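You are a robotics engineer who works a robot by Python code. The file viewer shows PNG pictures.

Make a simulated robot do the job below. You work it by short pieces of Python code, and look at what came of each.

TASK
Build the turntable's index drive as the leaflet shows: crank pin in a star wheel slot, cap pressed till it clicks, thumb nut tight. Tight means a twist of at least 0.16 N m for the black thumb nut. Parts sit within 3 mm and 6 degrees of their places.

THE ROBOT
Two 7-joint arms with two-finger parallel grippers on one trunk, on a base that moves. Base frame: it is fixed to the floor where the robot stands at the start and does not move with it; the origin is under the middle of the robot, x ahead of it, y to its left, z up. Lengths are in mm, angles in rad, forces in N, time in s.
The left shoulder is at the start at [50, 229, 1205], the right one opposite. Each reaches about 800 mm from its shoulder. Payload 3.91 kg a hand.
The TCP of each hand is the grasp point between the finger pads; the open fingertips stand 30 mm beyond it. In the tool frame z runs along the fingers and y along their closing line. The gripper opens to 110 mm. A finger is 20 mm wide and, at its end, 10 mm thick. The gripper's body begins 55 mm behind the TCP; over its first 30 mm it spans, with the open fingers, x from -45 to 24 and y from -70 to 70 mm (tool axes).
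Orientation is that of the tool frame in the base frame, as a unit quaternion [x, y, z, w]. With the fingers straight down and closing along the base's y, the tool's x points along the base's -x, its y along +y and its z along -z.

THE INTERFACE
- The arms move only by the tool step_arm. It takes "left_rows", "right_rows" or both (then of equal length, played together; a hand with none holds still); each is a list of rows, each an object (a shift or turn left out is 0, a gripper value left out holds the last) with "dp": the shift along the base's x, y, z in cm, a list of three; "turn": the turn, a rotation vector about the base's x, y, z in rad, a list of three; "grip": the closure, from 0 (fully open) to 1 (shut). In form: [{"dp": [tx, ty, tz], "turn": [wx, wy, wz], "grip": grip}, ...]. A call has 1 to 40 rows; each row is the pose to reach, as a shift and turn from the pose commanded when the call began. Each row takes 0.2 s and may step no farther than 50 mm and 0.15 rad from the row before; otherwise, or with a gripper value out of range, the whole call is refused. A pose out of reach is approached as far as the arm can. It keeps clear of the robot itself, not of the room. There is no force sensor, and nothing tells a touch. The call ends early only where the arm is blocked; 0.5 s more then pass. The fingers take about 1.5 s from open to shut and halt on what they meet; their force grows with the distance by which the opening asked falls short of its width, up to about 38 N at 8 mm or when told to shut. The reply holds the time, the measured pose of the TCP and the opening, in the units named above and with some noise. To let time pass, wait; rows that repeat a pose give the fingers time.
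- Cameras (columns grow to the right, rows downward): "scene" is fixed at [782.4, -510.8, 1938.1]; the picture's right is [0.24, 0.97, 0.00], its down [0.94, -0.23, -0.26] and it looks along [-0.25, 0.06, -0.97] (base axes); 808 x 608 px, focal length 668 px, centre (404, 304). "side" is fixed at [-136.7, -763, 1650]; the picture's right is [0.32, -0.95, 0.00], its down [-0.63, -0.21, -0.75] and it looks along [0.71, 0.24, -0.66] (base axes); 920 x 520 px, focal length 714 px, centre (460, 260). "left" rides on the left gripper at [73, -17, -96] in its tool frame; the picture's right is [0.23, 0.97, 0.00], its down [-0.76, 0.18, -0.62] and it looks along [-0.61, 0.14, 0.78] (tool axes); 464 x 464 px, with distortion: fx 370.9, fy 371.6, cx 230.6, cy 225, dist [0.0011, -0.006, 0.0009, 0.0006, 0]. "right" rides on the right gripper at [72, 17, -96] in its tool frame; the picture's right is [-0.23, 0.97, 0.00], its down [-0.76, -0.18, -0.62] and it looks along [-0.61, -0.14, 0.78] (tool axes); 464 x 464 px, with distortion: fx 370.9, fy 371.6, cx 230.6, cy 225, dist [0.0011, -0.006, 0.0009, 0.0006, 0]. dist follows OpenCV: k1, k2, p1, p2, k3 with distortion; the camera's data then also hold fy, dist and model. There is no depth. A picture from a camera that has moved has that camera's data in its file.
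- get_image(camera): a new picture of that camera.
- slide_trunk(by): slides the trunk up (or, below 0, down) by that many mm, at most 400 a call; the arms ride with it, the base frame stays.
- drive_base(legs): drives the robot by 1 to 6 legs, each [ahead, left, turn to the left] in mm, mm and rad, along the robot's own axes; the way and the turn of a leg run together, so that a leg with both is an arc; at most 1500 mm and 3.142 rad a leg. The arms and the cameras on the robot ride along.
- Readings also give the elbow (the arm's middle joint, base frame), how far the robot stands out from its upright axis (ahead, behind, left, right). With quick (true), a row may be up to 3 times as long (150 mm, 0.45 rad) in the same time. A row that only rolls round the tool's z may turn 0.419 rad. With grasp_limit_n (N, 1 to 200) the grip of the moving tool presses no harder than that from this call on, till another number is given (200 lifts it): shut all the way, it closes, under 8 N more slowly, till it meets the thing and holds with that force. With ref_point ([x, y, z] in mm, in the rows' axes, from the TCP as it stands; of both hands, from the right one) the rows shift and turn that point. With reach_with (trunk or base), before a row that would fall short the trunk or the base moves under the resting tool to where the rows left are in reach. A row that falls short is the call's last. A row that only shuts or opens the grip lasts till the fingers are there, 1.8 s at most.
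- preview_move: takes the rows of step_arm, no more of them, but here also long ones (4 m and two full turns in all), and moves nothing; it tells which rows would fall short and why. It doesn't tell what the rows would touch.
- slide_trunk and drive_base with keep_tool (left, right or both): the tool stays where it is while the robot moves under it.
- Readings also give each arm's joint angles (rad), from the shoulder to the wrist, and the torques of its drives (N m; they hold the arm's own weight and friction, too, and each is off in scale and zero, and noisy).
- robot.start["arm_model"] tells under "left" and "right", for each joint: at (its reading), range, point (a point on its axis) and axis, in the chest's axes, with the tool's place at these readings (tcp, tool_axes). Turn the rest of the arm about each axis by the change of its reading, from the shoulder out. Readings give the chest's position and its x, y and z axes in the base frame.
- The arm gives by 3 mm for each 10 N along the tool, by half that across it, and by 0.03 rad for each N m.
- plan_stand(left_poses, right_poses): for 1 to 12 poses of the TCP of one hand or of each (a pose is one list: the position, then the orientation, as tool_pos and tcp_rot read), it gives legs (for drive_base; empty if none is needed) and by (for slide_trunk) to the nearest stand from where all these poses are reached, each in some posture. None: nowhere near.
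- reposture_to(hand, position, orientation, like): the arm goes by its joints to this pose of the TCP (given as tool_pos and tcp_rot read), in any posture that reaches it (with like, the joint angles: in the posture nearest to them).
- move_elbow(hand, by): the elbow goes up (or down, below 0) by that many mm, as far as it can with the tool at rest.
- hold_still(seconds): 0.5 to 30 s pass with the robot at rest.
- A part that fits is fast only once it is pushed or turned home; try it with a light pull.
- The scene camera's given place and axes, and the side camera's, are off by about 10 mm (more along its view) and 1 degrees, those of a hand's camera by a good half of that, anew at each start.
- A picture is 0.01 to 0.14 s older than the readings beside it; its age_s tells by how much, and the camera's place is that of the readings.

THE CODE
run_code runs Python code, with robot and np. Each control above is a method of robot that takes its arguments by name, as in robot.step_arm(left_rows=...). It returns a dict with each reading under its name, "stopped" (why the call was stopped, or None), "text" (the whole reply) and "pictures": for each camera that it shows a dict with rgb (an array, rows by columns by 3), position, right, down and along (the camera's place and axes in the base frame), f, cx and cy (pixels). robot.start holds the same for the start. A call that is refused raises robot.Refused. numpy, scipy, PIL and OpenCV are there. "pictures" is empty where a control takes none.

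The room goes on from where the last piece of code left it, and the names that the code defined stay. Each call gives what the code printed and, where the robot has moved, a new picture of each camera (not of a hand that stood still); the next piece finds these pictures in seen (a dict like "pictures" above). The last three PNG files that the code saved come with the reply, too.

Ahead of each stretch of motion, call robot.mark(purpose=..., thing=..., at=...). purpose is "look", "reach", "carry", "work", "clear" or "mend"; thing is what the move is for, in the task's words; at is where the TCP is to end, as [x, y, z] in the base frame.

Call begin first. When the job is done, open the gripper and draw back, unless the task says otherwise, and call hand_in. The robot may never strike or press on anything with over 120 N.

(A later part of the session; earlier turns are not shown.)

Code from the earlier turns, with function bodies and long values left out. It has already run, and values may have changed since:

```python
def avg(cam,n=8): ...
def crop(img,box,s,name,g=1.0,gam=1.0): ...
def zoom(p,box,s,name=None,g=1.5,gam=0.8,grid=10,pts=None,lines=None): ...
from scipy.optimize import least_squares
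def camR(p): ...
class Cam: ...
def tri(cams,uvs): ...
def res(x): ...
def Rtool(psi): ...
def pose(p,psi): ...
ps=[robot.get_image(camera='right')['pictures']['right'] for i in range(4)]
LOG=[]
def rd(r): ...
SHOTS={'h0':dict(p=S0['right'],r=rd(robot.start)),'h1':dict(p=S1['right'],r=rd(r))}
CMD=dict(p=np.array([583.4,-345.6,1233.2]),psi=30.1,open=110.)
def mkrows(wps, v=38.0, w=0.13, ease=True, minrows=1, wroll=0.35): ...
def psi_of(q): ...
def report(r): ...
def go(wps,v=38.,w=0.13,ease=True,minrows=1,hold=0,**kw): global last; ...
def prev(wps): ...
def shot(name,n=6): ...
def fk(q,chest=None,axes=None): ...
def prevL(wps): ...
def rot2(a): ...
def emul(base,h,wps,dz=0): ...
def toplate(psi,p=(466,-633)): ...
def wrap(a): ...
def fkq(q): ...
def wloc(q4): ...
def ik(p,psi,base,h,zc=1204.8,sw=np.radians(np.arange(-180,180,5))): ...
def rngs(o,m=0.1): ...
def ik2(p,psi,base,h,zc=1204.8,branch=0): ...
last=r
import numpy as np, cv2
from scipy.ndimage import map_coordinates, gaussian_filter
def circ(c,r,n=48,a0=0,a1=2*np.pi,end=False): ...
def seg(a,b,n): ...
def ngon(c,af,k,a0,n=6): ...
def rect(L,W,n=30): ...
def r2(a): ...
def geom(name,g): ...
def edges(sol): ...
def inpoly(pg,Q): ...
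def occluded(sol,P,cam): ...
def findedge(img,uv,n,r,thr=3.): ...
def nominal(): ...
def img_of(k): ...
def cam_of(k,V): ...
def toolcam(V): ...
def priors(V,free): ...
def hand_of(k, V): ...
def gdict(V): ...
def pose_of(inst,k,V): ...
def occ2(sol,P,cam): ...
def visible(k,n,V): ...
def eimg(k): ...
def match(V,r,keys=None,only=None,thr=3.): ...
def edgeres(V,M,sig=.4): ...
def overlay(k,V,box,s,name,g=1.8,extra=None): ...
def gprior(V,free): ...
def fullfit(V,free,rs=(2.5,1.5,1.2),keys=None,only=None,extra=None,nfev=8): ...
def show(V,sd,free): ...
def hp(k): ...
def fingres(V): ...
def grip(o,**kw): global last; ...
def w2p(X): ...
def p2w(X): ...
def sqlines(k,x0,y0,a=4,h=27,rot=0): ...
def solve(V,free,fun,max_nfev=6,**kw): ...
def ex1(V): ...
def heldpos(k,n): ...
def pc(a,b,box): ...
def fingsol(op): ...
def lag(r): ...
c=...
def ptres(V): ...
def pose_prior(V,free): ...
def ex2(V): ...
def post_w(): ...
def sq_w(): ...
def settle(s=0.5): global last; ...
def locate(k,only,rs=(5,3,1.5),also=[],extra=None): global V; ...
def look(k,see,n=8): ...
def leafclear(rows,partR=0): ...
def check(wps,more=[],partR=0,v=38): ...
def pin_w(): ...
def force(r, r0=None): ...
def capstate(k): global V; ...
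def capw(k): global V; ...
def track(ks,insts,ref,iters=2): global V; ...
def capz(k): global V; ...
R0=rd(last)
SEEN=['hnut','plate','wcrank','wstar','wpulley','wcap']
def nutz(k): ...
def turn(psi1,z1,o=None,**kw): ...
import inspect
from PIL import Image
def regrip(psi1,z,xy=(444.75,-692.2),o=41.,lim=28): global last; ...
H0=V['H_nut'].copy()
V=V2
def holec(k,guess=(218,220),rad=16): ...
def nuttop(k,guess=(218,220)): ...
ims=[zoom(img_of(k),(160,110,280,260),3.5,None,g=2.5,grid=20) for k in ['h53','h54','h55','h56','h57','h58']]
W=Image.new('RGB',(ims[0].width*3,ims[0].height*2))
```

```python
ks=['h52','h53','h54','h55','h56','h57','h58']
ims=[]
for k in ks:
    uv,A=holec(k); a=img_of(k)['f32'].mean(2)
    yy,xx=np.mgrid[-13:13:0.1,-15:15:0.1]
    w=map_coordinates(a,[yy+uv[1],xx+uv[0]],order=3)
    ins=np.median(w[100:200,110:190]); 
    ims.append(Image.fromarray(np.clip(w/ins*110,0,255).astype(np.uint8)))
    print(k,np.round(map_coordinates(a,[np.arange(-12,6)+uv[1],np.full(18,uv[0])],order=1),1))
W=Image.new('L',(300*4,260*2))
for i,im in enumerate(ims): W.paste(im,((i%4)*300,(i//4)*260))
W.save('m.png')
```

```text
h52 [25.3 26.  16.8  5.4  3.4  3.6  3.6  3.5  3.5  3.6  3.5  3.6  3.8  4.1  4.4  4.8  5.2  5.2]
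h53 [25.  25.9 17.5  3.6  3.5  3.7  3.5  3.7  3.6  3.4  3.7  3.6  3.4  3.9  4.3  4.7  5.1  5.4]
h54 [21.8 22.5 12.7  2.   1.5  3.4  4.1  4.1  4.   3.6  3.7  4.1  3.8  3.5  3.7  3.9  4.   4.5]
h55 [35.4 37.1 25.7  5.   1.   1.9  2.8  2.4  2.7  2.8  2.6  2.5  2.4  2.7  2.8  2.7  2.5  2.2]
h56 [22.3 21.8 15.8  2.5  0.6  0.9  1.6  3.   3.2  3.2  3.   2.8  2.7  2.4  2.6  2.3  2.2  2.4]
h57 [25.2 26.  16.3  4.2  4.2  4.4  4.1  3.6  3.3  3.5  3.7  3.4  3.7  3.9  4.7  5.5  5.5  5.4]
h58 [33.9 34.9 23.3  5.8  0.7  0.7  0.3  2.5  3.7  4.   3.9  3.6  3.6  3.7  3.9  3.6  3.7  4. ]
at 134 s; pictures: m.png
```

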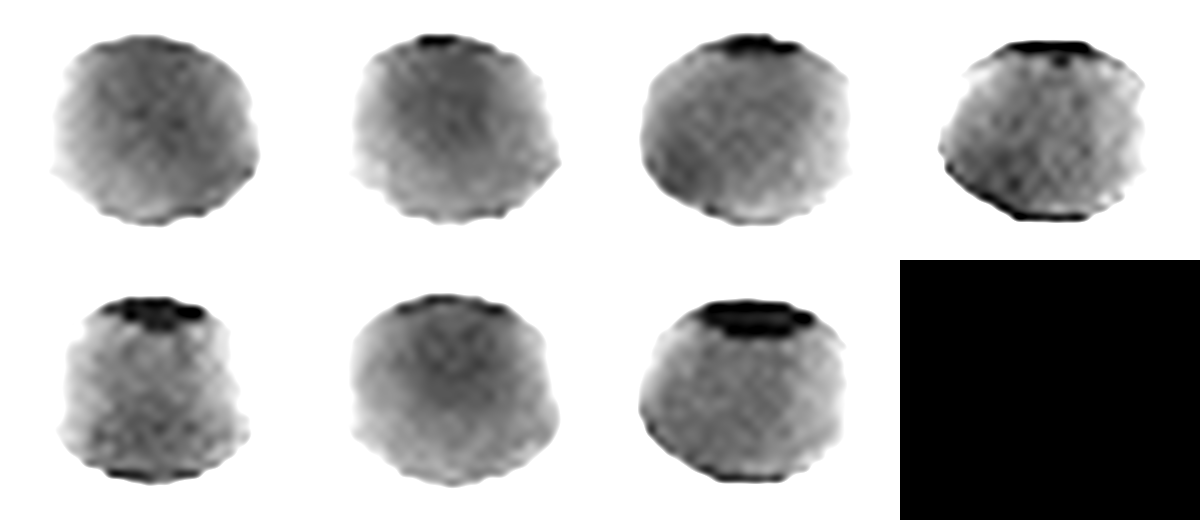

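```python
r=turn(-345,971.7)
look('h59',SEEN,8); locate('h59',['plate','wcrank','wstar','wpulley'],rs=(4,2,1.3)); nuttop('h59'); print(force(last,R0))
def cres(ks):
    ims=[]
    for k in ks:
        uv,A=holec(k); a=img_of(k)['f32'].mean(2)
        yy,xx=np.mgrid[-13:13:0.1,-15:15:0.1]
        w=map_coordinates(a,[yy+uv[1],xx+uv[0]],order=3); ins=np.median(w[150:200,110:190])
        im=zoom(img_of(k),(160,110,280,260),3.5,None,g=2.5,grid=20); Wd=Image.new('RGB',(im.width,im.height+260)); Wd.paste(im,(0,0)); Wd.paste(Image.fromarray(np.clip(w/ins*110,0,255).astype(np.uint8)),(60,im.height)); ims.append(Wd)
        print(k,np.round(map_coordinates(a,[np.arange(-12,6)+uv[1],np.full(18,uv[0])],order=1),1))
    W=Image.new('RGB',(ims[0].width*len(ks),ims[0].height))
    for i,im in enumerate(ims): W.paste(im,(i*im.width,0))
    W.save('m.png')
cres(['h56','h58','h59'])
```

```text
t 138.3 stop None tcp [443.9, -691.7, 973.0] psi 14.70 tilt [-0.0037, -0.0025] open 28.3 | cmd [ 444.75 -692.2   971.7 ] -345.0
   q [2.086, 2.176, -1.96, 2.016, -1.812, 1.735, 2.756] tau [-1.76, -5.41, 4.95, 1.7, 0.07, 0.06, 0.07] chest [243.1, -141.1, 1205.2]
edges 435 rms 1.39 cost 253.1
h59 hand [ 445.16 -691.47  973.73   14.48    0.72   -0.1 ] minus cmd [0.41 0.73 2.03] 359.48
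h59 psi -345.0 uv [217.32 220.89] A 360 top [ 444.61 -691.32  958.32] bottom 942.16 hand [ 445.16 -691.47  973.73   14.48    0.72   -0.1 ] inhand [ -0.3    0.31 -15.42] rd z 973.0 cmdz 971.7
[-0.06 -1.09  4.6 ]
h56 [22.3 21.8 15.8  2.5  0.6  0.9  1.6  3.   3.2  3.2  3.   2.8  2.7  2.4  2.6  2.3  2.2  2.4]
h58 [33.9 34.9 23.3  5.8  0.7  0.7  0.3  2.5  3.7  4.   3.9  3.6  3.6  3.7  3.9  3.6  3.7  4. ]
h59 [24.6 25.4 17.7  3.8  2.5  2.8  2.6  2.5  3.7  3.5  3.3  3.6  3.3  3.6  3.7  3.6  3.6  3.4]
at 138 s; pictures: scene, right, side, m.png
```

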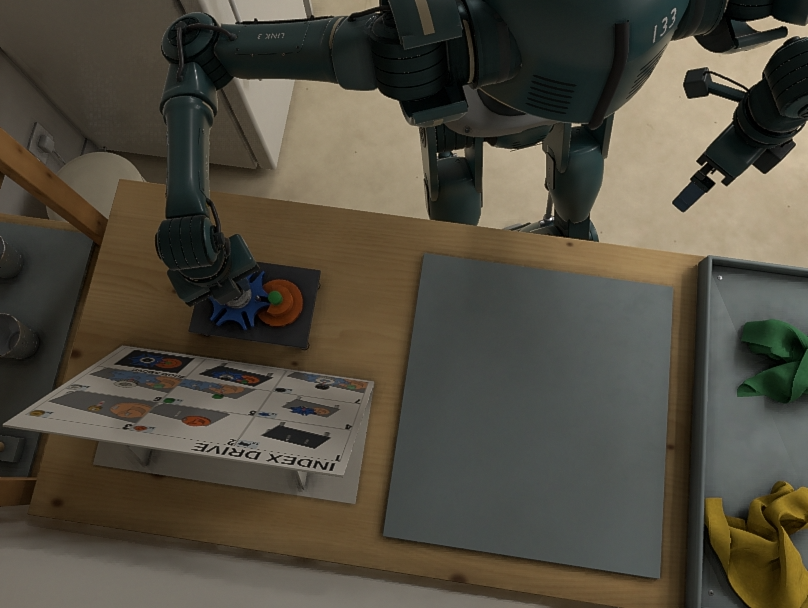

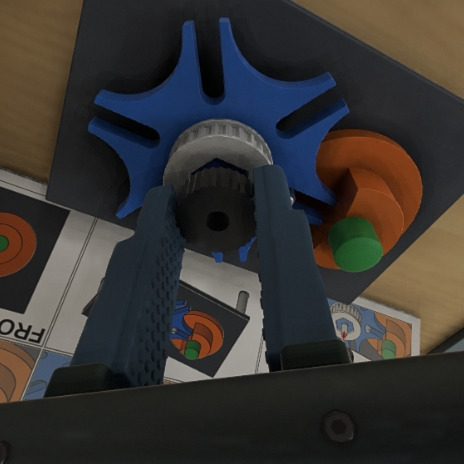

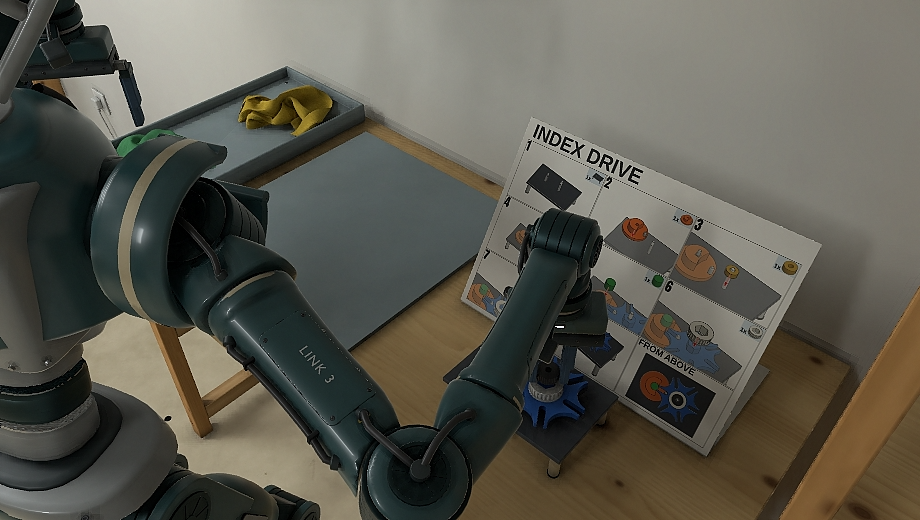

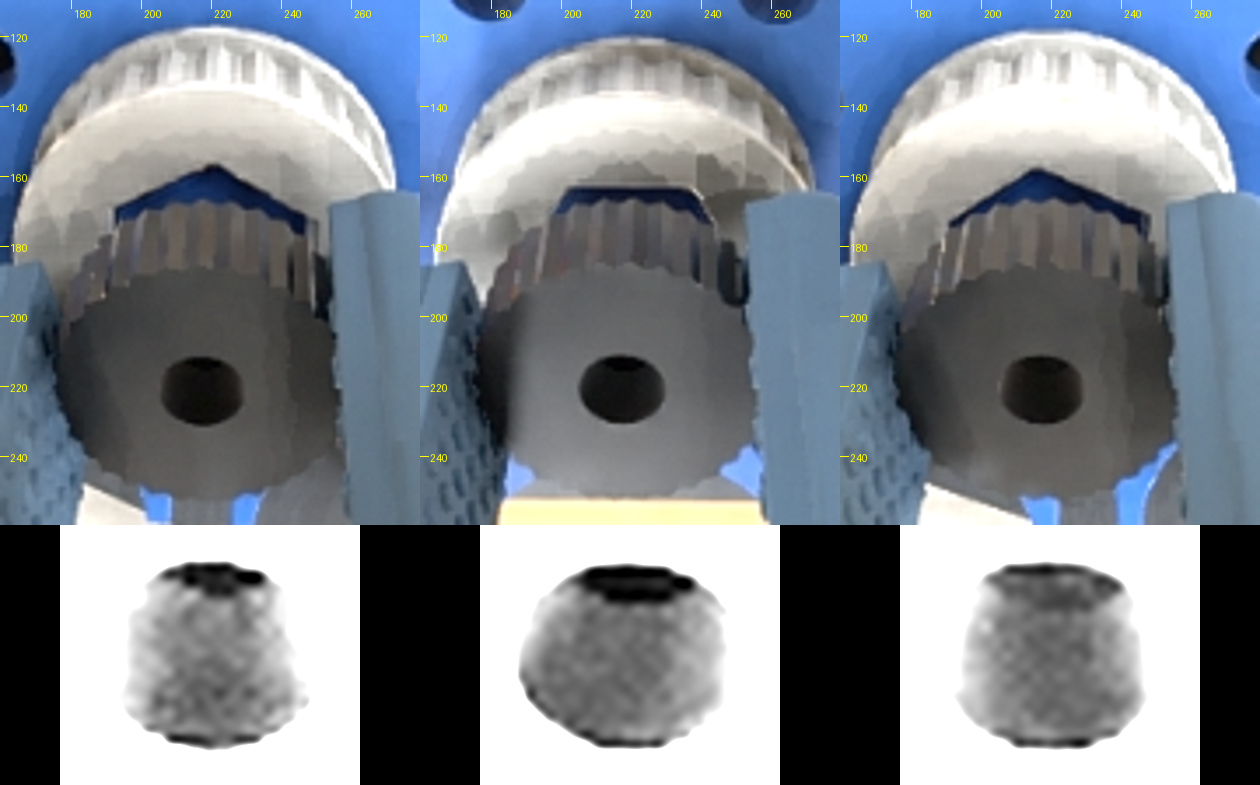

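```python
def roll(psi1,dz=0.,w=0.30,**kw):
    # a small press first, then rows that only roll
    global last
    dp=[0,0,float(dz/10)]; A=np.radians(psi1-CMD['psi']); rows=[dict(dp=dp,turn=[0,0,float(np.sign(A)*min(0.12,abs(A)))])]
    A0=rows[0]['turn'][2]; n=int(np.ceil(abs(A-A0)/w+0.6)) if abs(A-A0)>1e-6 else 0
    if n:
        sp=np.ones(n); sp[-1]=.4 if n>1 else 1
        for a in A0+np.cumsum(sp)/sp.sum()*(A-A0): rows.append(dict(dp=dp,turn=[0,0,float(a)]))
    r=robot.step_arm(right_rows=rows,**kw); CMD['p']=CMD['p']+[0,0,dz]; CMD['psi']=float(psi1); last=r; LOG.append(rd(r)); report(r)
    if r['stopped']: print(r['text'])
    return r
def state(k,n=8):
    look(k,SEEN,n); locate(k,['plate','wcrank','wstar','wpulley'],rs=(4,2,1.3)); nuttop(k); print('F',force(last,R0),'tau7',last['right_joint torques'][6])
robot.mark(purpose='work',thing='black thumb nut',at=[444.75,-692.2,971.5])
r=regrip(-30,973.4)
if r and not r['stopped']:
    grip(0,grasp_limit_n=14)
    state('h60')
    roll(-345,-2.2)
    state('h61')
    cres(['h59','h60','h61'])
```

```text
18 every row is in reach
t 142.5 stop None tcp [443.9, -692.0, 972.9] psi -29.91 tilt [0.001, 0.0039] open 41.5 | cmd [ 444.75 -692.2   973.4 ] -30.0
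   q [1.738, 2.119, -1.785, 2.016, -1.677, 1.543, -2.721] tau [-0.18, -2.18, 6.57, 0.99, -0.03, -0.1, 0.06] chest [243.4, -140.4, 1202.2]
t 144.2 stop None tcp [444.2, -691.4, 972.7] psi -29.80 tilt [0.0028, -0.0049] open 29.5 | cmd [ 444.75 -692.2   973.4 ] -30.0
   q [1.737, 2.119, -1.785, 2.021, -1.682, 1.541, -2.716] tau [-0.72, -2.94, 7.11, 1.06, 0.16, -0.06, -0.04] chest [243.5, -140.4, 1202.4]
edges 477 rms 1.26 cost 250.2
h60 hand [ 445.28 -691.3   973.48  -30.12    0.09   -0.49] minus cmd [0.53 0.9  0.08] -0.12
h60 psi -30.0 uv [216.97 220.72] A 357 top [ 445.39 -691.51  957.22] bottom 941.06 hand [ 445.28 -691.3   973.48  -30.12    0.09   -0.49] inhand [  0.23   0.01 -16.26] rd z 972.7 cmdz 973.4
F [ 1.06  0.46 -1.62] tau7 -0.04
t 148.8 stop None tcp [444.5, -692.0, 970.7] psi 14.70 tilt [0.0005, -0.004] open 29.5 | cmd [ 444.75 -692.2   971.2 ] -345.0
   q [2.105, 2.182, -1.976, 2.016, -1.826, 1.738, 2.752] tau [-0.86, -6.08, 5.57, 2.05, 0.11, 0.1, 0.04] chest [243.9, -139.6, 1207.3]
edges 425 rms 1.26 cost 227.3
h61 hand [ 445.57 -691.39  971.75   14.42    0.56   -0.09] minus cmd [0.82 0.81 0.55] 359.42
h61 psi -345.0 uv [216.85 222.18] A 323 top [ 444.61 -691.33  957.67] bottom 941.52 hand [ 445.57 -691.39  971.75   14.42    0.56   -0.09] inhand [ -0.78   0.32 -14.08] rd z 970.7 cmdz 971.1999999999999
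F [-0.2  -1.55  1.86] tau7 0.04
h59 [24.6 25.4 17.7  3.8  2.5  2.8  2.6  2.5  3.7  3.5  3.3  3.6  3.3  3.6  3.7  3.6  3.6  3.4]
h60 [26.4 27.1 14.9  6.2  4.3  4.1  4.   4.1  3.6  3.5  3.8  3.7  4.   4.2  4.4  5.   5.8  5.7]
h61 [24.8 24.2 21.8 17.6 14.8 14.8 13.  11.4  8.7  3.8  3.4  3.4  3.3  3.5  3.6  3.5  3.7  3.9]
at 149 s; pictures: scene, side, m.png
```

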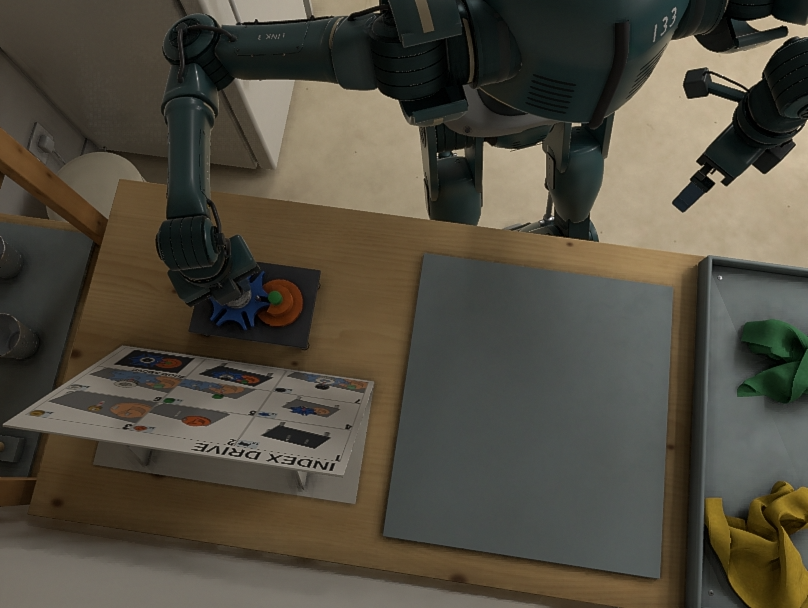

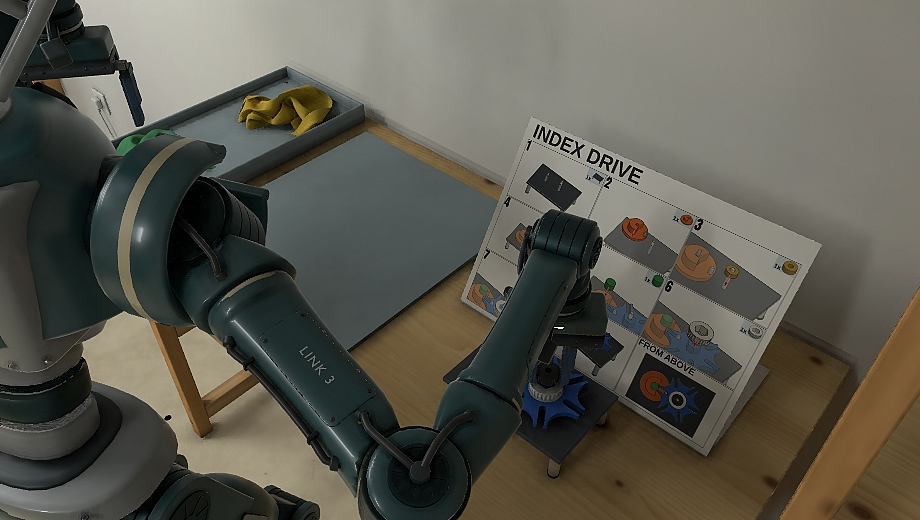

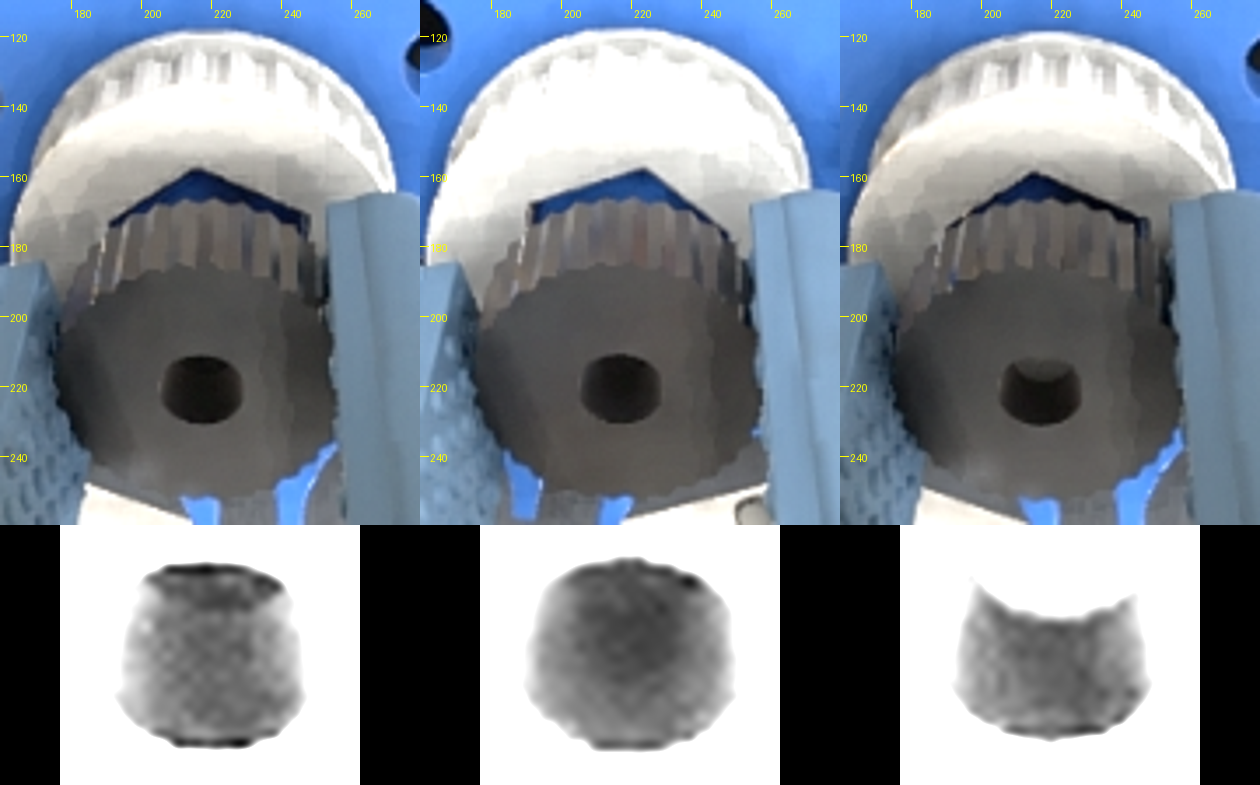

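```python
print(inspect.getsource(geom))
ps=avg('side',12)
zoom(ps,(515,345,600,440),10,'s.png',g=2.5)
ph=img_of('h61'); c=cam_of('h61',V)
th_=np.linspace(0,2*np.pi,60); pw=post_w()
L=[c.proj(np.c_[pw[0]+3.13*np.cos(th_),pw[1]+3.13*np.sin(th_),np.full(60,pw[2])])]
zoom(ph,(170,145,270,255),9,'o.png',g=3,lines=L)
```

```text
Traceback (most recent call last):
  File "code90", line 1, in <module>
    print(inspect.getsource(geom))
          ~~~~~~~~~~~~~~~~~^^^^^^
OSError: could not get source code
at 149 s; pictures: none, as the robot has not moved
```

```python
try:
    for s_ in geom('nut',gdict(V)):
        print([ (np.round(np.hypot(*np.array(x).T).mean(),2),len(x)) if isinstance(x,np.ndarray) and x.ndim==2 else (x if np.isscalar(x) else type(x)) for x in (s_.values() if isinstance(s_,dict) else s_)])
except Exception as e: print(e)
ps=avg('side',12)
zoom(ps,(515,345,600,440),10,'s.png',g=2.5)
ph=img_of('h61'); c=cam_of('h61',V)
th_=np.linspace(0,2*np.pi,60); pw=post_w()
L=[c.proj(np.c_[pw[0]+3.13*np.cos(th_),pw[1]+3.13*np.sin(th_),np.full(60,pw[2])])]
zoom(ph,(170,145,270,255),9,'o.png',g=3,lines=L)
```

```text
[(np.float64(14.72), 44), np.float64(4.440423744290216), np.float64(16.157863521912923), 'tb']
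[(np.float64(4.36), 16), 0, np.float64(16.157863521912923), 'th']
at 149 s; pictures: s.png, o.png
```

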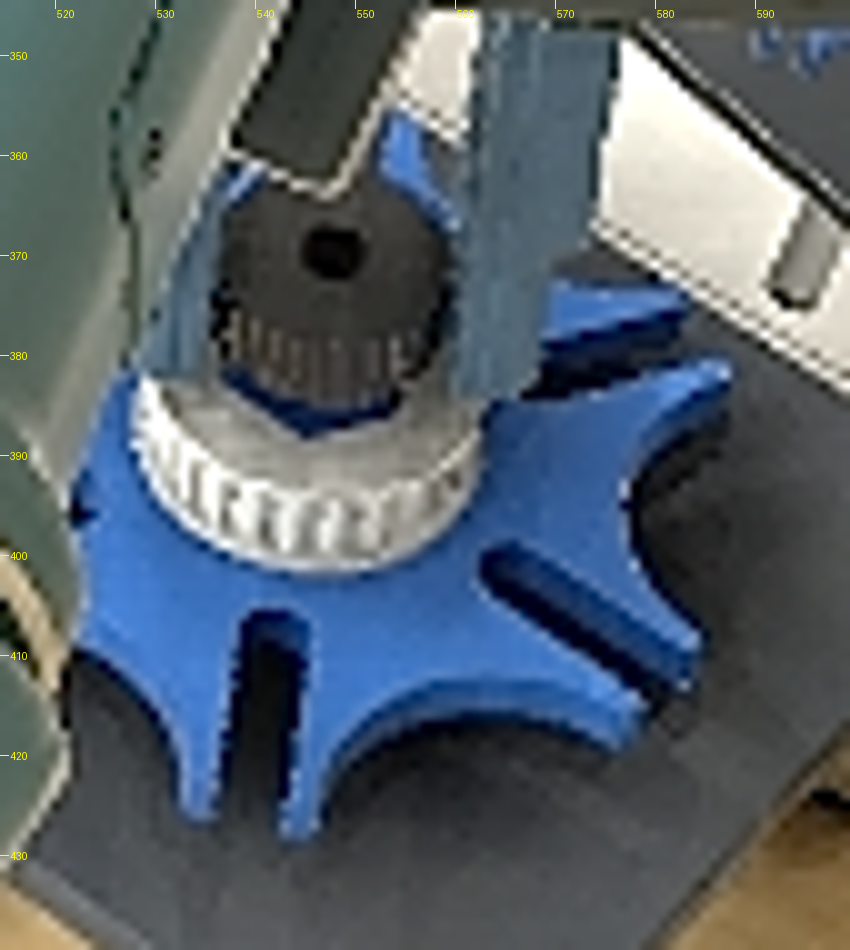

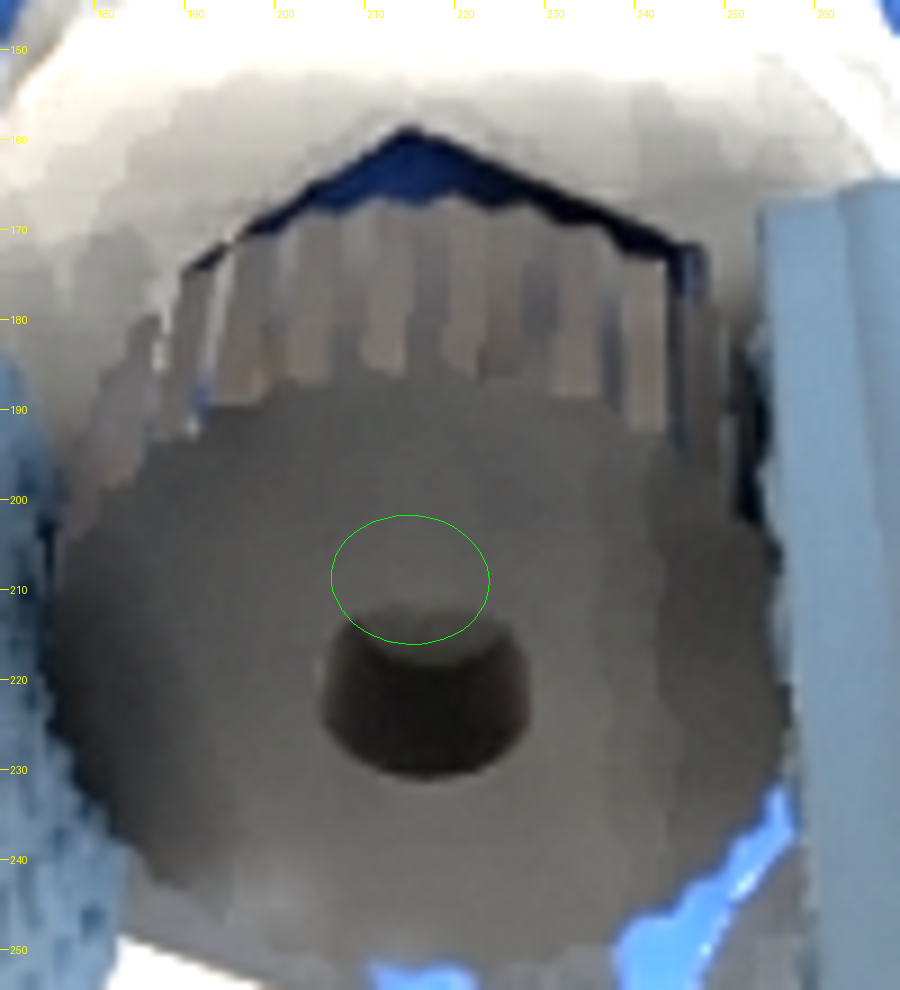

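```python
def dpsi(k): return (hp(k)[3]-SHOTS[k]['cmd']['psi']+180)%360-180
def tau7(n=1): return last['right_joint torques'][6]
robot.mark(purpose='work',thing='black thumb nut',at=[444.75,-692.2,970.2])
r=regrip(-30,971.9,xy=(444.4,-692.5))
if r and not r['stopped']:
    grip(0,grasp_limit_n=14)
    state('h62')
    roll(-150,-1.4)
    state('h63'); print('dpsi',dpsi('h63'))
    cres(['h61','h62','h63'])
```

```text
18 every row is in reach
t 153.0 stop None tcp [444.3, -692.4, 970.4] psi -29.91 tilt [0.0019, -0.0005] open 41.2 | cmd [ 444.4 -692.5  971.9] -30.0
   q [1.758, 2.121, -1.817, 2.014, -1.695, 1.534, -2.721] tau [-0.68, -2.45, 7.12, 1.26, 0.1, -0.06, 0.05] chest [244.0, -139.7, 1207.0]
t 154.7 stop None tcp [444.5, -691.9, 970.4] psi -29.80 tilt [0.0019, -0.0005] open 28.7 | cmd [ 444.4 -692.5  971.9] -30.0
   q [1.756, 2.121, -1.815, 2.016, -1.693, 1.532, -2.719] tau [-0.68, -2.34, 6.93, 0.86, 0.0, 0.15, -0.04] chest [243.9, -139.8, 1207.0]
edges 476 rms 1.24 cost 246.3
h62 hand [ 445.23 -691.4   971.78  -30.19    0.09   -0.33] minus cmd [ 0.83  1.1  -0.12] -0.19
h62 psi -30.0 uv [216.89 221.94] A 351 top [ 445.35 -691.55  956.24] bottom 940.09 hand [ 445.23 -691.4   971.78  -30.19    0.09   -0.33] inhand [  0.21   0.02 -15.54] rd z 970.4 cmdz 971.9
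F [ 2.22  1.05 -1.51] tau7 -0.04
t 156.9 stop None tcp [444.8, -693.1, 970.8] psi -149.73 tilt [0.0097, 0.0026] open 28.7 | cmd [ 444.4 -692.5  970.5] -150.0
   q [1.855, 2.136, -1.862, 2.016, -1.724, 1.585, -0.637] tau [-1.95, -3.23, 6.19, -0.01, -0.36, 0.82, 0.12] chest [244.1, -138.5, 1205.9]
edges 418 rms 1.23 cost 213.3
h63 hand [ 444.42 -691.12  971.17 -149.84    0.35    0.6 ] minus cmd [0.02 1.38 0.67] 0.16
h63 psi -150.0 uv [216.71 222.43] A 329 top [ 444.33 -691.33  955.82] bottom 939.66 hand [ 444.42 -691.12  971.17 -149.84    0.35    0.6 ] inhand [  0.27  -0.03 -15.36] rd z 970.8 cmdz 970.5
F [4.84 2.41 0.4 ] tau7 0.12
dpsi 0.1613282018595612
h61 [24.8 24.2 21.8 17.6 14.8 14.8 13.  11.4  8.7  3.8  3.4  3.4  3.3  3.5  3.6  3.5  3.7  3.9]
h62 [25.3 24.7 18.8 15.8 12.  13.  11.4 10.9  9.6  5.3  4.   3.6  4.5  4.8  4.2  5.   5.4  5.4]
h63 [21.3 18.6 16.6 16.  13.5 12.1 10.7  9.6 11.4  9.7  3.9  4.2  3.9  3.9  4.   3.8  3.6  4.1]
at 157 s; pictures: scene, right, side, m.png
```

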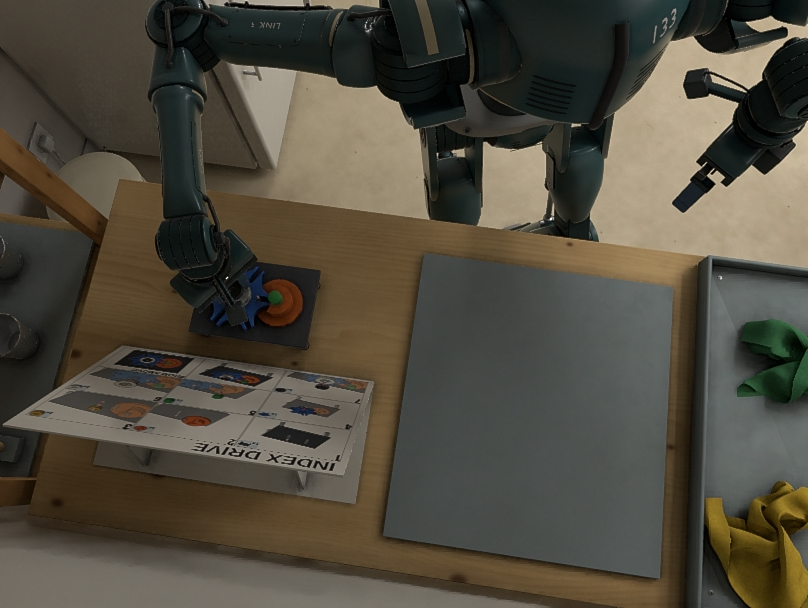

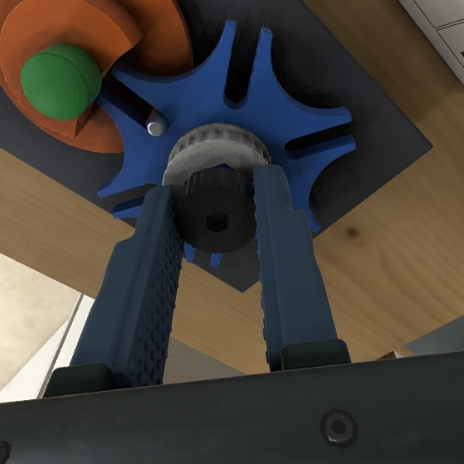

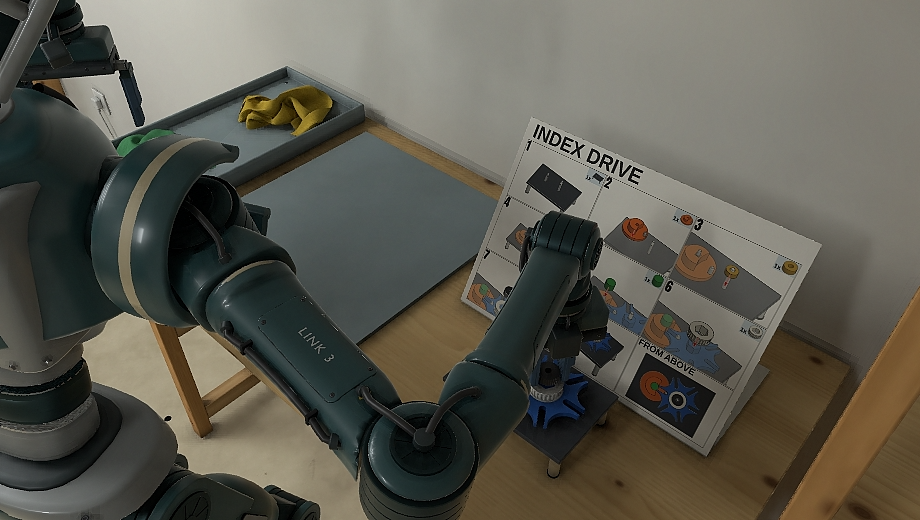

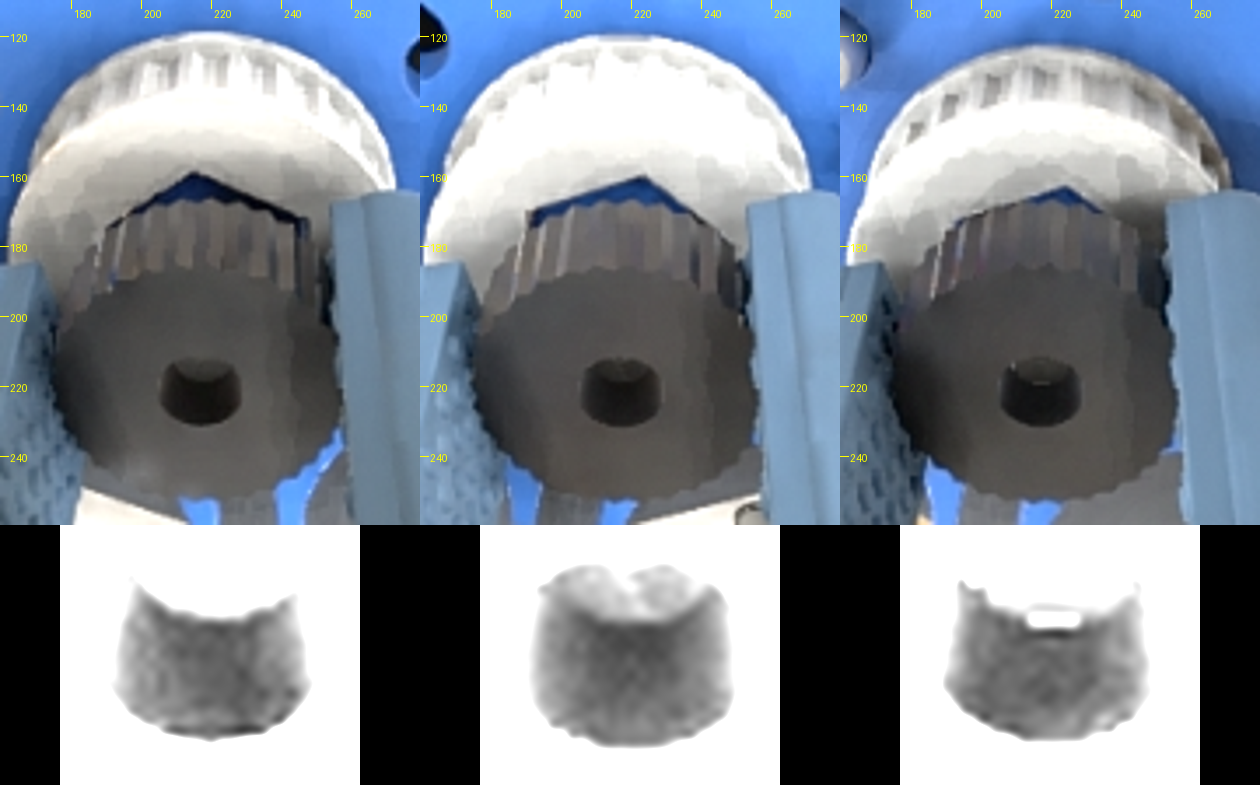

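```python
r=robot.get_image(camera='right'); print([k for k in r])
def tauavg(n=12):
    T=[];P=[]
    for i in range(n):
        r=robot.get_image(camera='right')
        if 'right_joint torques' not in r: return None
        T.append(r['right_joint torques']); P.append(psi_of(r['right_tcp_rot']))
    T=np.array(T); print('tau7 %.3f +- %.3f'%(T[:,6].mean(),T[:,6].std()),'psi',np.mean(P).round(2),np.std(P).round(2)); return T
tauavg();
def knurl(k,N=22):
    c=cam_of(k,V); Rh,th=hand_of(k,V); a=img_of(k)['f32'].mean(2)
    ang=np.radians(np.linspace(-50,50,201)); out=0
    for z in np.linspace(-26.5,-18.5,9):
        P=np.c_[0.3+14.5*np.cos(ang),14.5*np.sin(ang),np.full(len(ang),z)]@Rh.T+th
        uv=c.proj(P); out=out+map_coordinates(a,[uv[:,1],uv[:,0]],order=1)
    return ang,out/9
import PIL.ImageDraw as ImageDraw
def kplot(ks):
    W=Image.new('RGB',(1005,130*len(ks)))
    for i,k in enumerate(ks):
        c=cam_of(k,V); Rh,th=hand_of(k,V); a=img_of(k)['f32']
        ang=np.radians(np.linspace(-50,50,1005)); zz=np.linspace(-31,-14,130)
        A,Z=np.meshgrid(ang,zz); P=np.c_[(0.3+14.5*np.cos(A)).ravel(),(14.5*np.sin(A)).ravel(),Z.ravel()]@Rh.T+th; uv=c.proj(P)
        w=np.stack([map_coordinates(a[...,j],[uv[:,1],uv[:,0]],order=3).reshape(A.shape) for j in range(3)],-1)
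        im=Image.fromarray(np.clip(w/np.median(w)*90,0,255).astype(np.uint8)); ImageDraw.Draw(im).text((3,3),k,fill=(255,255,0)); W.paste(im,(0,130*i))
    d=ImageDraw.Draw(W)
    for x in range(2,1005,100): d.line([(x,0),(x,W.height)],fill=(0,120,0))
    W.save('k.png')
kplot(['h58','h59','h60','h61','h62','h63'])
```

```text
['stopped', 'text', 'taken', 'pictures']
at 157 s; pictures: k.png
```

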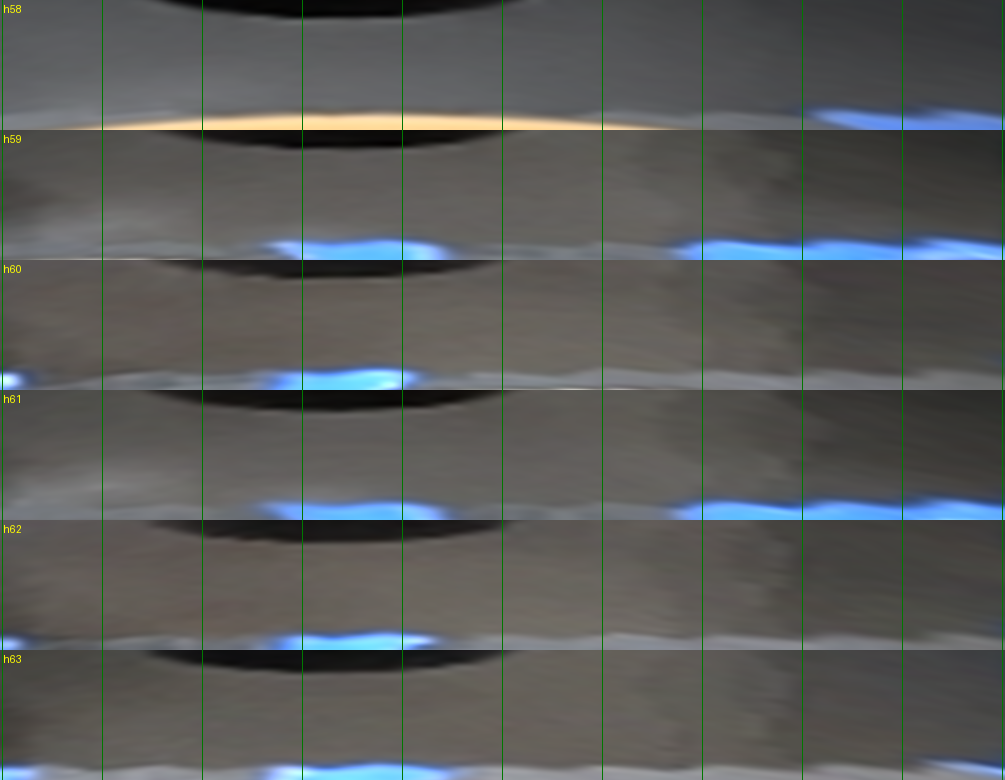

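```python
def kplot(ks):
    W=Image.new('RGB',(1005,130*len(ks)))
    for i,k in enumerate(ks):
        c=cam_of(k,V); Rh,th=hand_of(k,V); a=img_of(k)['f32']
        ang=np.radians(180+np.linspace(-70,70,1005)); zz=np.linspace(-31,-14,130)
        A,Z=np.meshgrid(ang,zz); P=np.c_[(0.3+14.5*np.cos(A)).ravel(),(14.5*np.sin(A)).ravel(),Z.ravel()]@Rh.T+th; uv=c.proj(P)
        w=np.stack([map_coordinates(a[...,j],[uv[:,1],uv[:,0]],order=3).reshape(A.shape) for j in range(3)],-1)
        im=Image.fromarray(np.clip(w/np.median(w)*90,0,255).astype(np.uint8)); ImageDraw.Draw(im).text((3,3),k,fill=(255,255,0)); W.paste(im,(0,130*i))
    d=ImageDraw.Draw(W)
    for x in np.arange(0,1005,1005/14): d.line([(x,0),(x,W.height)],fill=(0,120,0))
    W.save('k.png')
kplot(['h58','h59','h60','h61','h62','h63'])
```

```text
at 157 s; pictures: k.png
```

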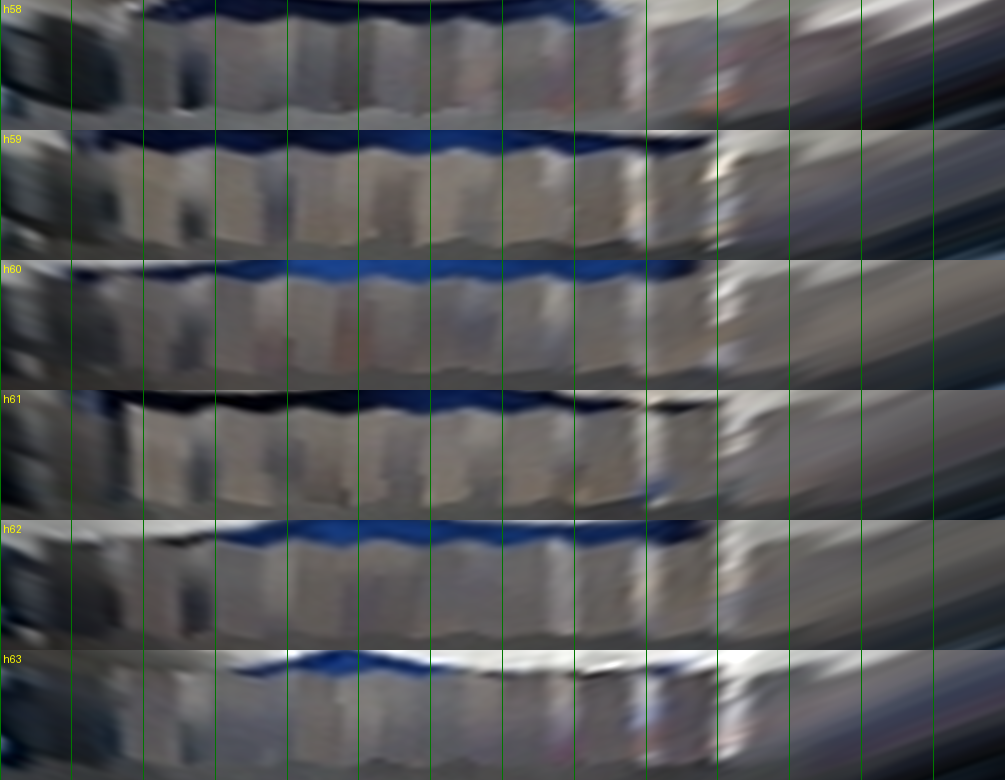

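```python
roll(-250,-0.5)
state('h64'); print('dpsi',dpsi('h64'))
cres(['h62','h63','h64']); kplot(['h62','h63','h64'])
```

```text
t 158.9 stop None tcp [444.8, -693.3, 970.4] psi 110.04 tilt [0.0016, -0.0011] open 28.7 | cmd [ 444.4 -692.5  970. ] -250.0
   q [1.96, 2.152, -1.913, 2.016, -1.766, 1.648, 1.103] tau [-2.23, -4.42, 5.54, 1.37, 0.22, 0.71, 0.07] chest [244.0, -138.7, 1206.2]
edges 364 rms 1.51 cost 209.4
h64 hand [ 444.75 -690.98  971.29  110.13    0.66    0.05] minus cmd [0.35 1.52 1.29] 360.13
h64 psi -250.0 uv [216.65 221.9 ] A 371 top [ 444.84 -692.25  957.43] bottom 941.27 hand [ 444.75 -690.98  971.29  110.13    0.66    0.05] inhand [ -1.06   0.34 -13.88] rd z 970.4 cmdz 970.0
F [ 3.63 -1.36  1.39] tau7 0.07
dpsi 0.13384913708614476
h62 [25.3 24.7 18.8 15.8 12.  13.  11.4 10.9  9.6  5.3  4.   3.6  4.5  4.8  4.2  5.   5.4  5.4]
h63 [21.3 18.6 16.6 16.  13.5 12.1 10.7  9.6 11.4  9.7  3.9  4.2  3.9  3.9  4.   3.8  3.6  4.1]
h64 [45.1 43.7 28.6 24.8 24.8 23.6 22.7 20.8 18.  22.5 21.8  4.1  2.3  2.6  2.7  2.9  2.9  2.8]
at 159 s; pictures: scene, right, side, m.png, k.png
```

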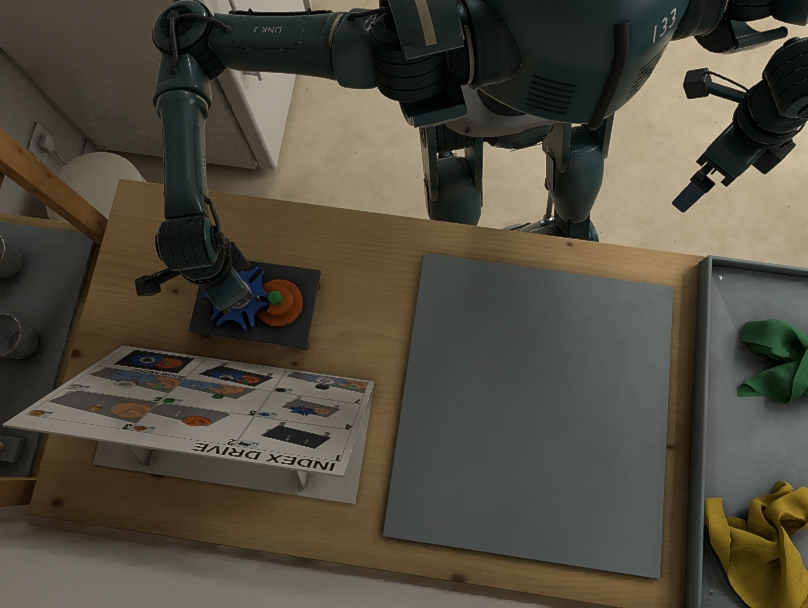

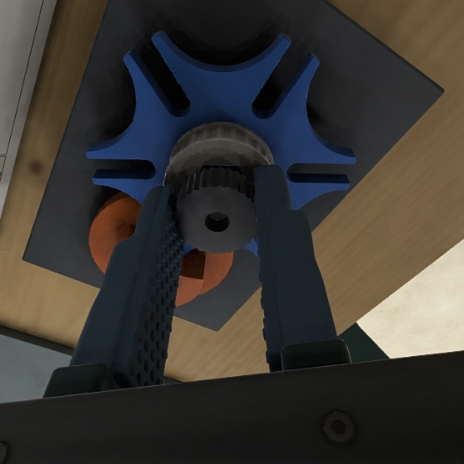

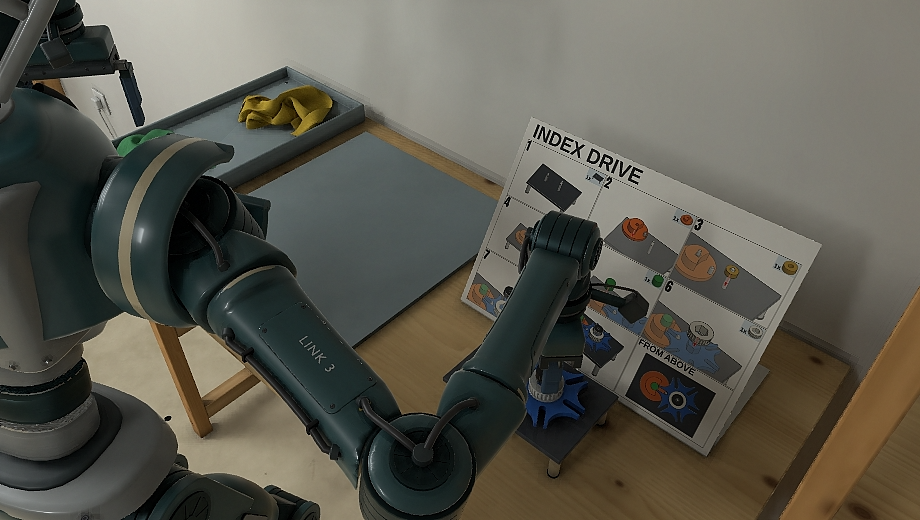

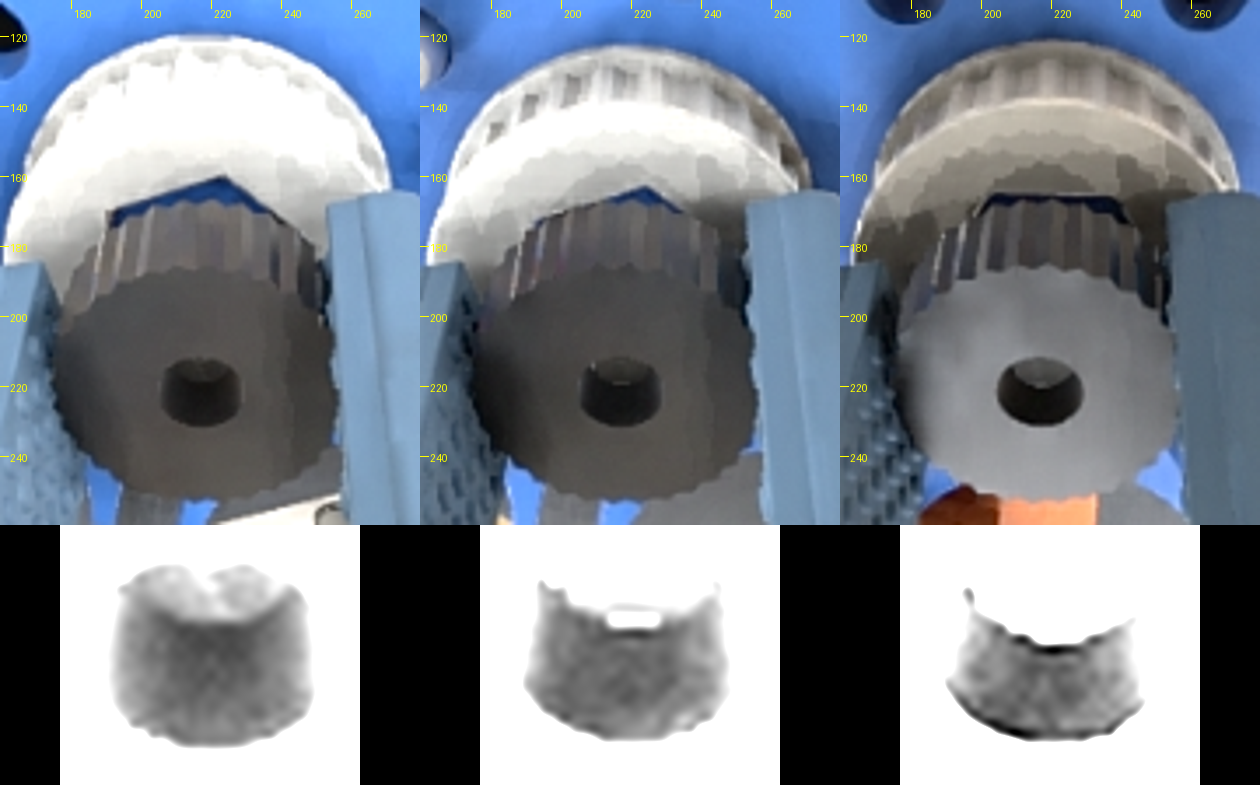

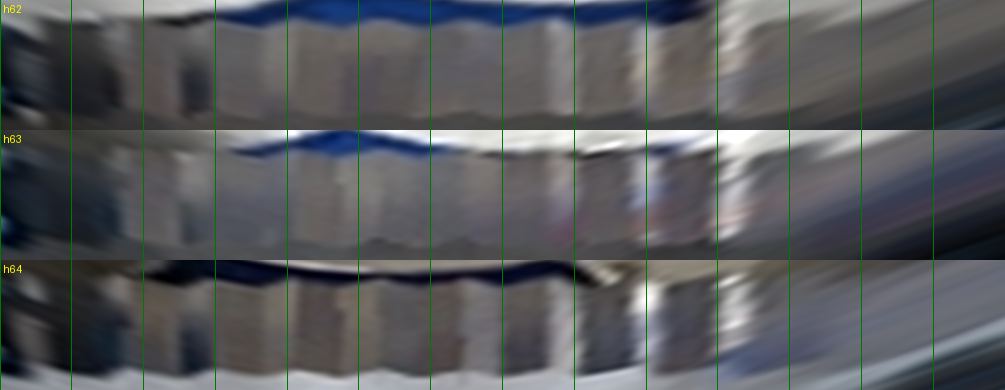

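```python
roll(-345,-0.4)
state('h65'); print('dpsi',dpsi('h65'))
cres(['h61','h64','h65']); kplot(['h62','h64','h65'])
```

```text
t 160.7 stop None tcp [445.0, -692.2, 969.9] psi 14.82 tilt [0.0045, -0.0034] open 28.7 | cmd [ 444.4 -692.5  969.6] -345.0
   q [2.103, 2.189, -1.976, 2.016, -1.824, 1.73, 2.745] tau [-1.99, -6.11, 5.73, 0.69, -0.36, 1.11, 0.07] chest [245.7, -140.0, 1206.6]
edges 428 rms 1.33 cost 239.5
h65 hand [ 445.44 -691.39  970.35   14.55    0.18   -0.13] minus cmd [1.04 1.11 0.75] 359.55
h65 psi -345.0 uv [216.44 224.59] A 249 top [ 444.6  -691.41  957.55] bottom 941.39 hand [ 445.44 -691.39  970.35   14.55    0.18   -0.13] inhand [ -0.78   0.22 -12.8 ] rd z 969.9 cmdz 969.6
F [4.93 0.75 0.58] tau7 0.07
dpsi -0.4475235609893389
h61 [24.8 24.2 21.8 17.6 14.8 14.8 13.  11.4  8.7  3.8  3.4  3.4  3.3  3.5  3.6  3.5  3.7  3.9]
h64 [45.1 43.7 28.6 24.8 24.8 23.6 22.7 20.8 18.  22.5 21.8  4.1  2.3  2.6  2.7  2.9  2.9  2.8]
h65 [26.1 28.  28.7 28.5 27.7 25.6 23.1 25.8 23.6 10.2  3.4  3.7  4.   3.9  3.8  4.1  4.7  5.2]
at 161 s; pictures: scene, right, side, m.png, k.png
```

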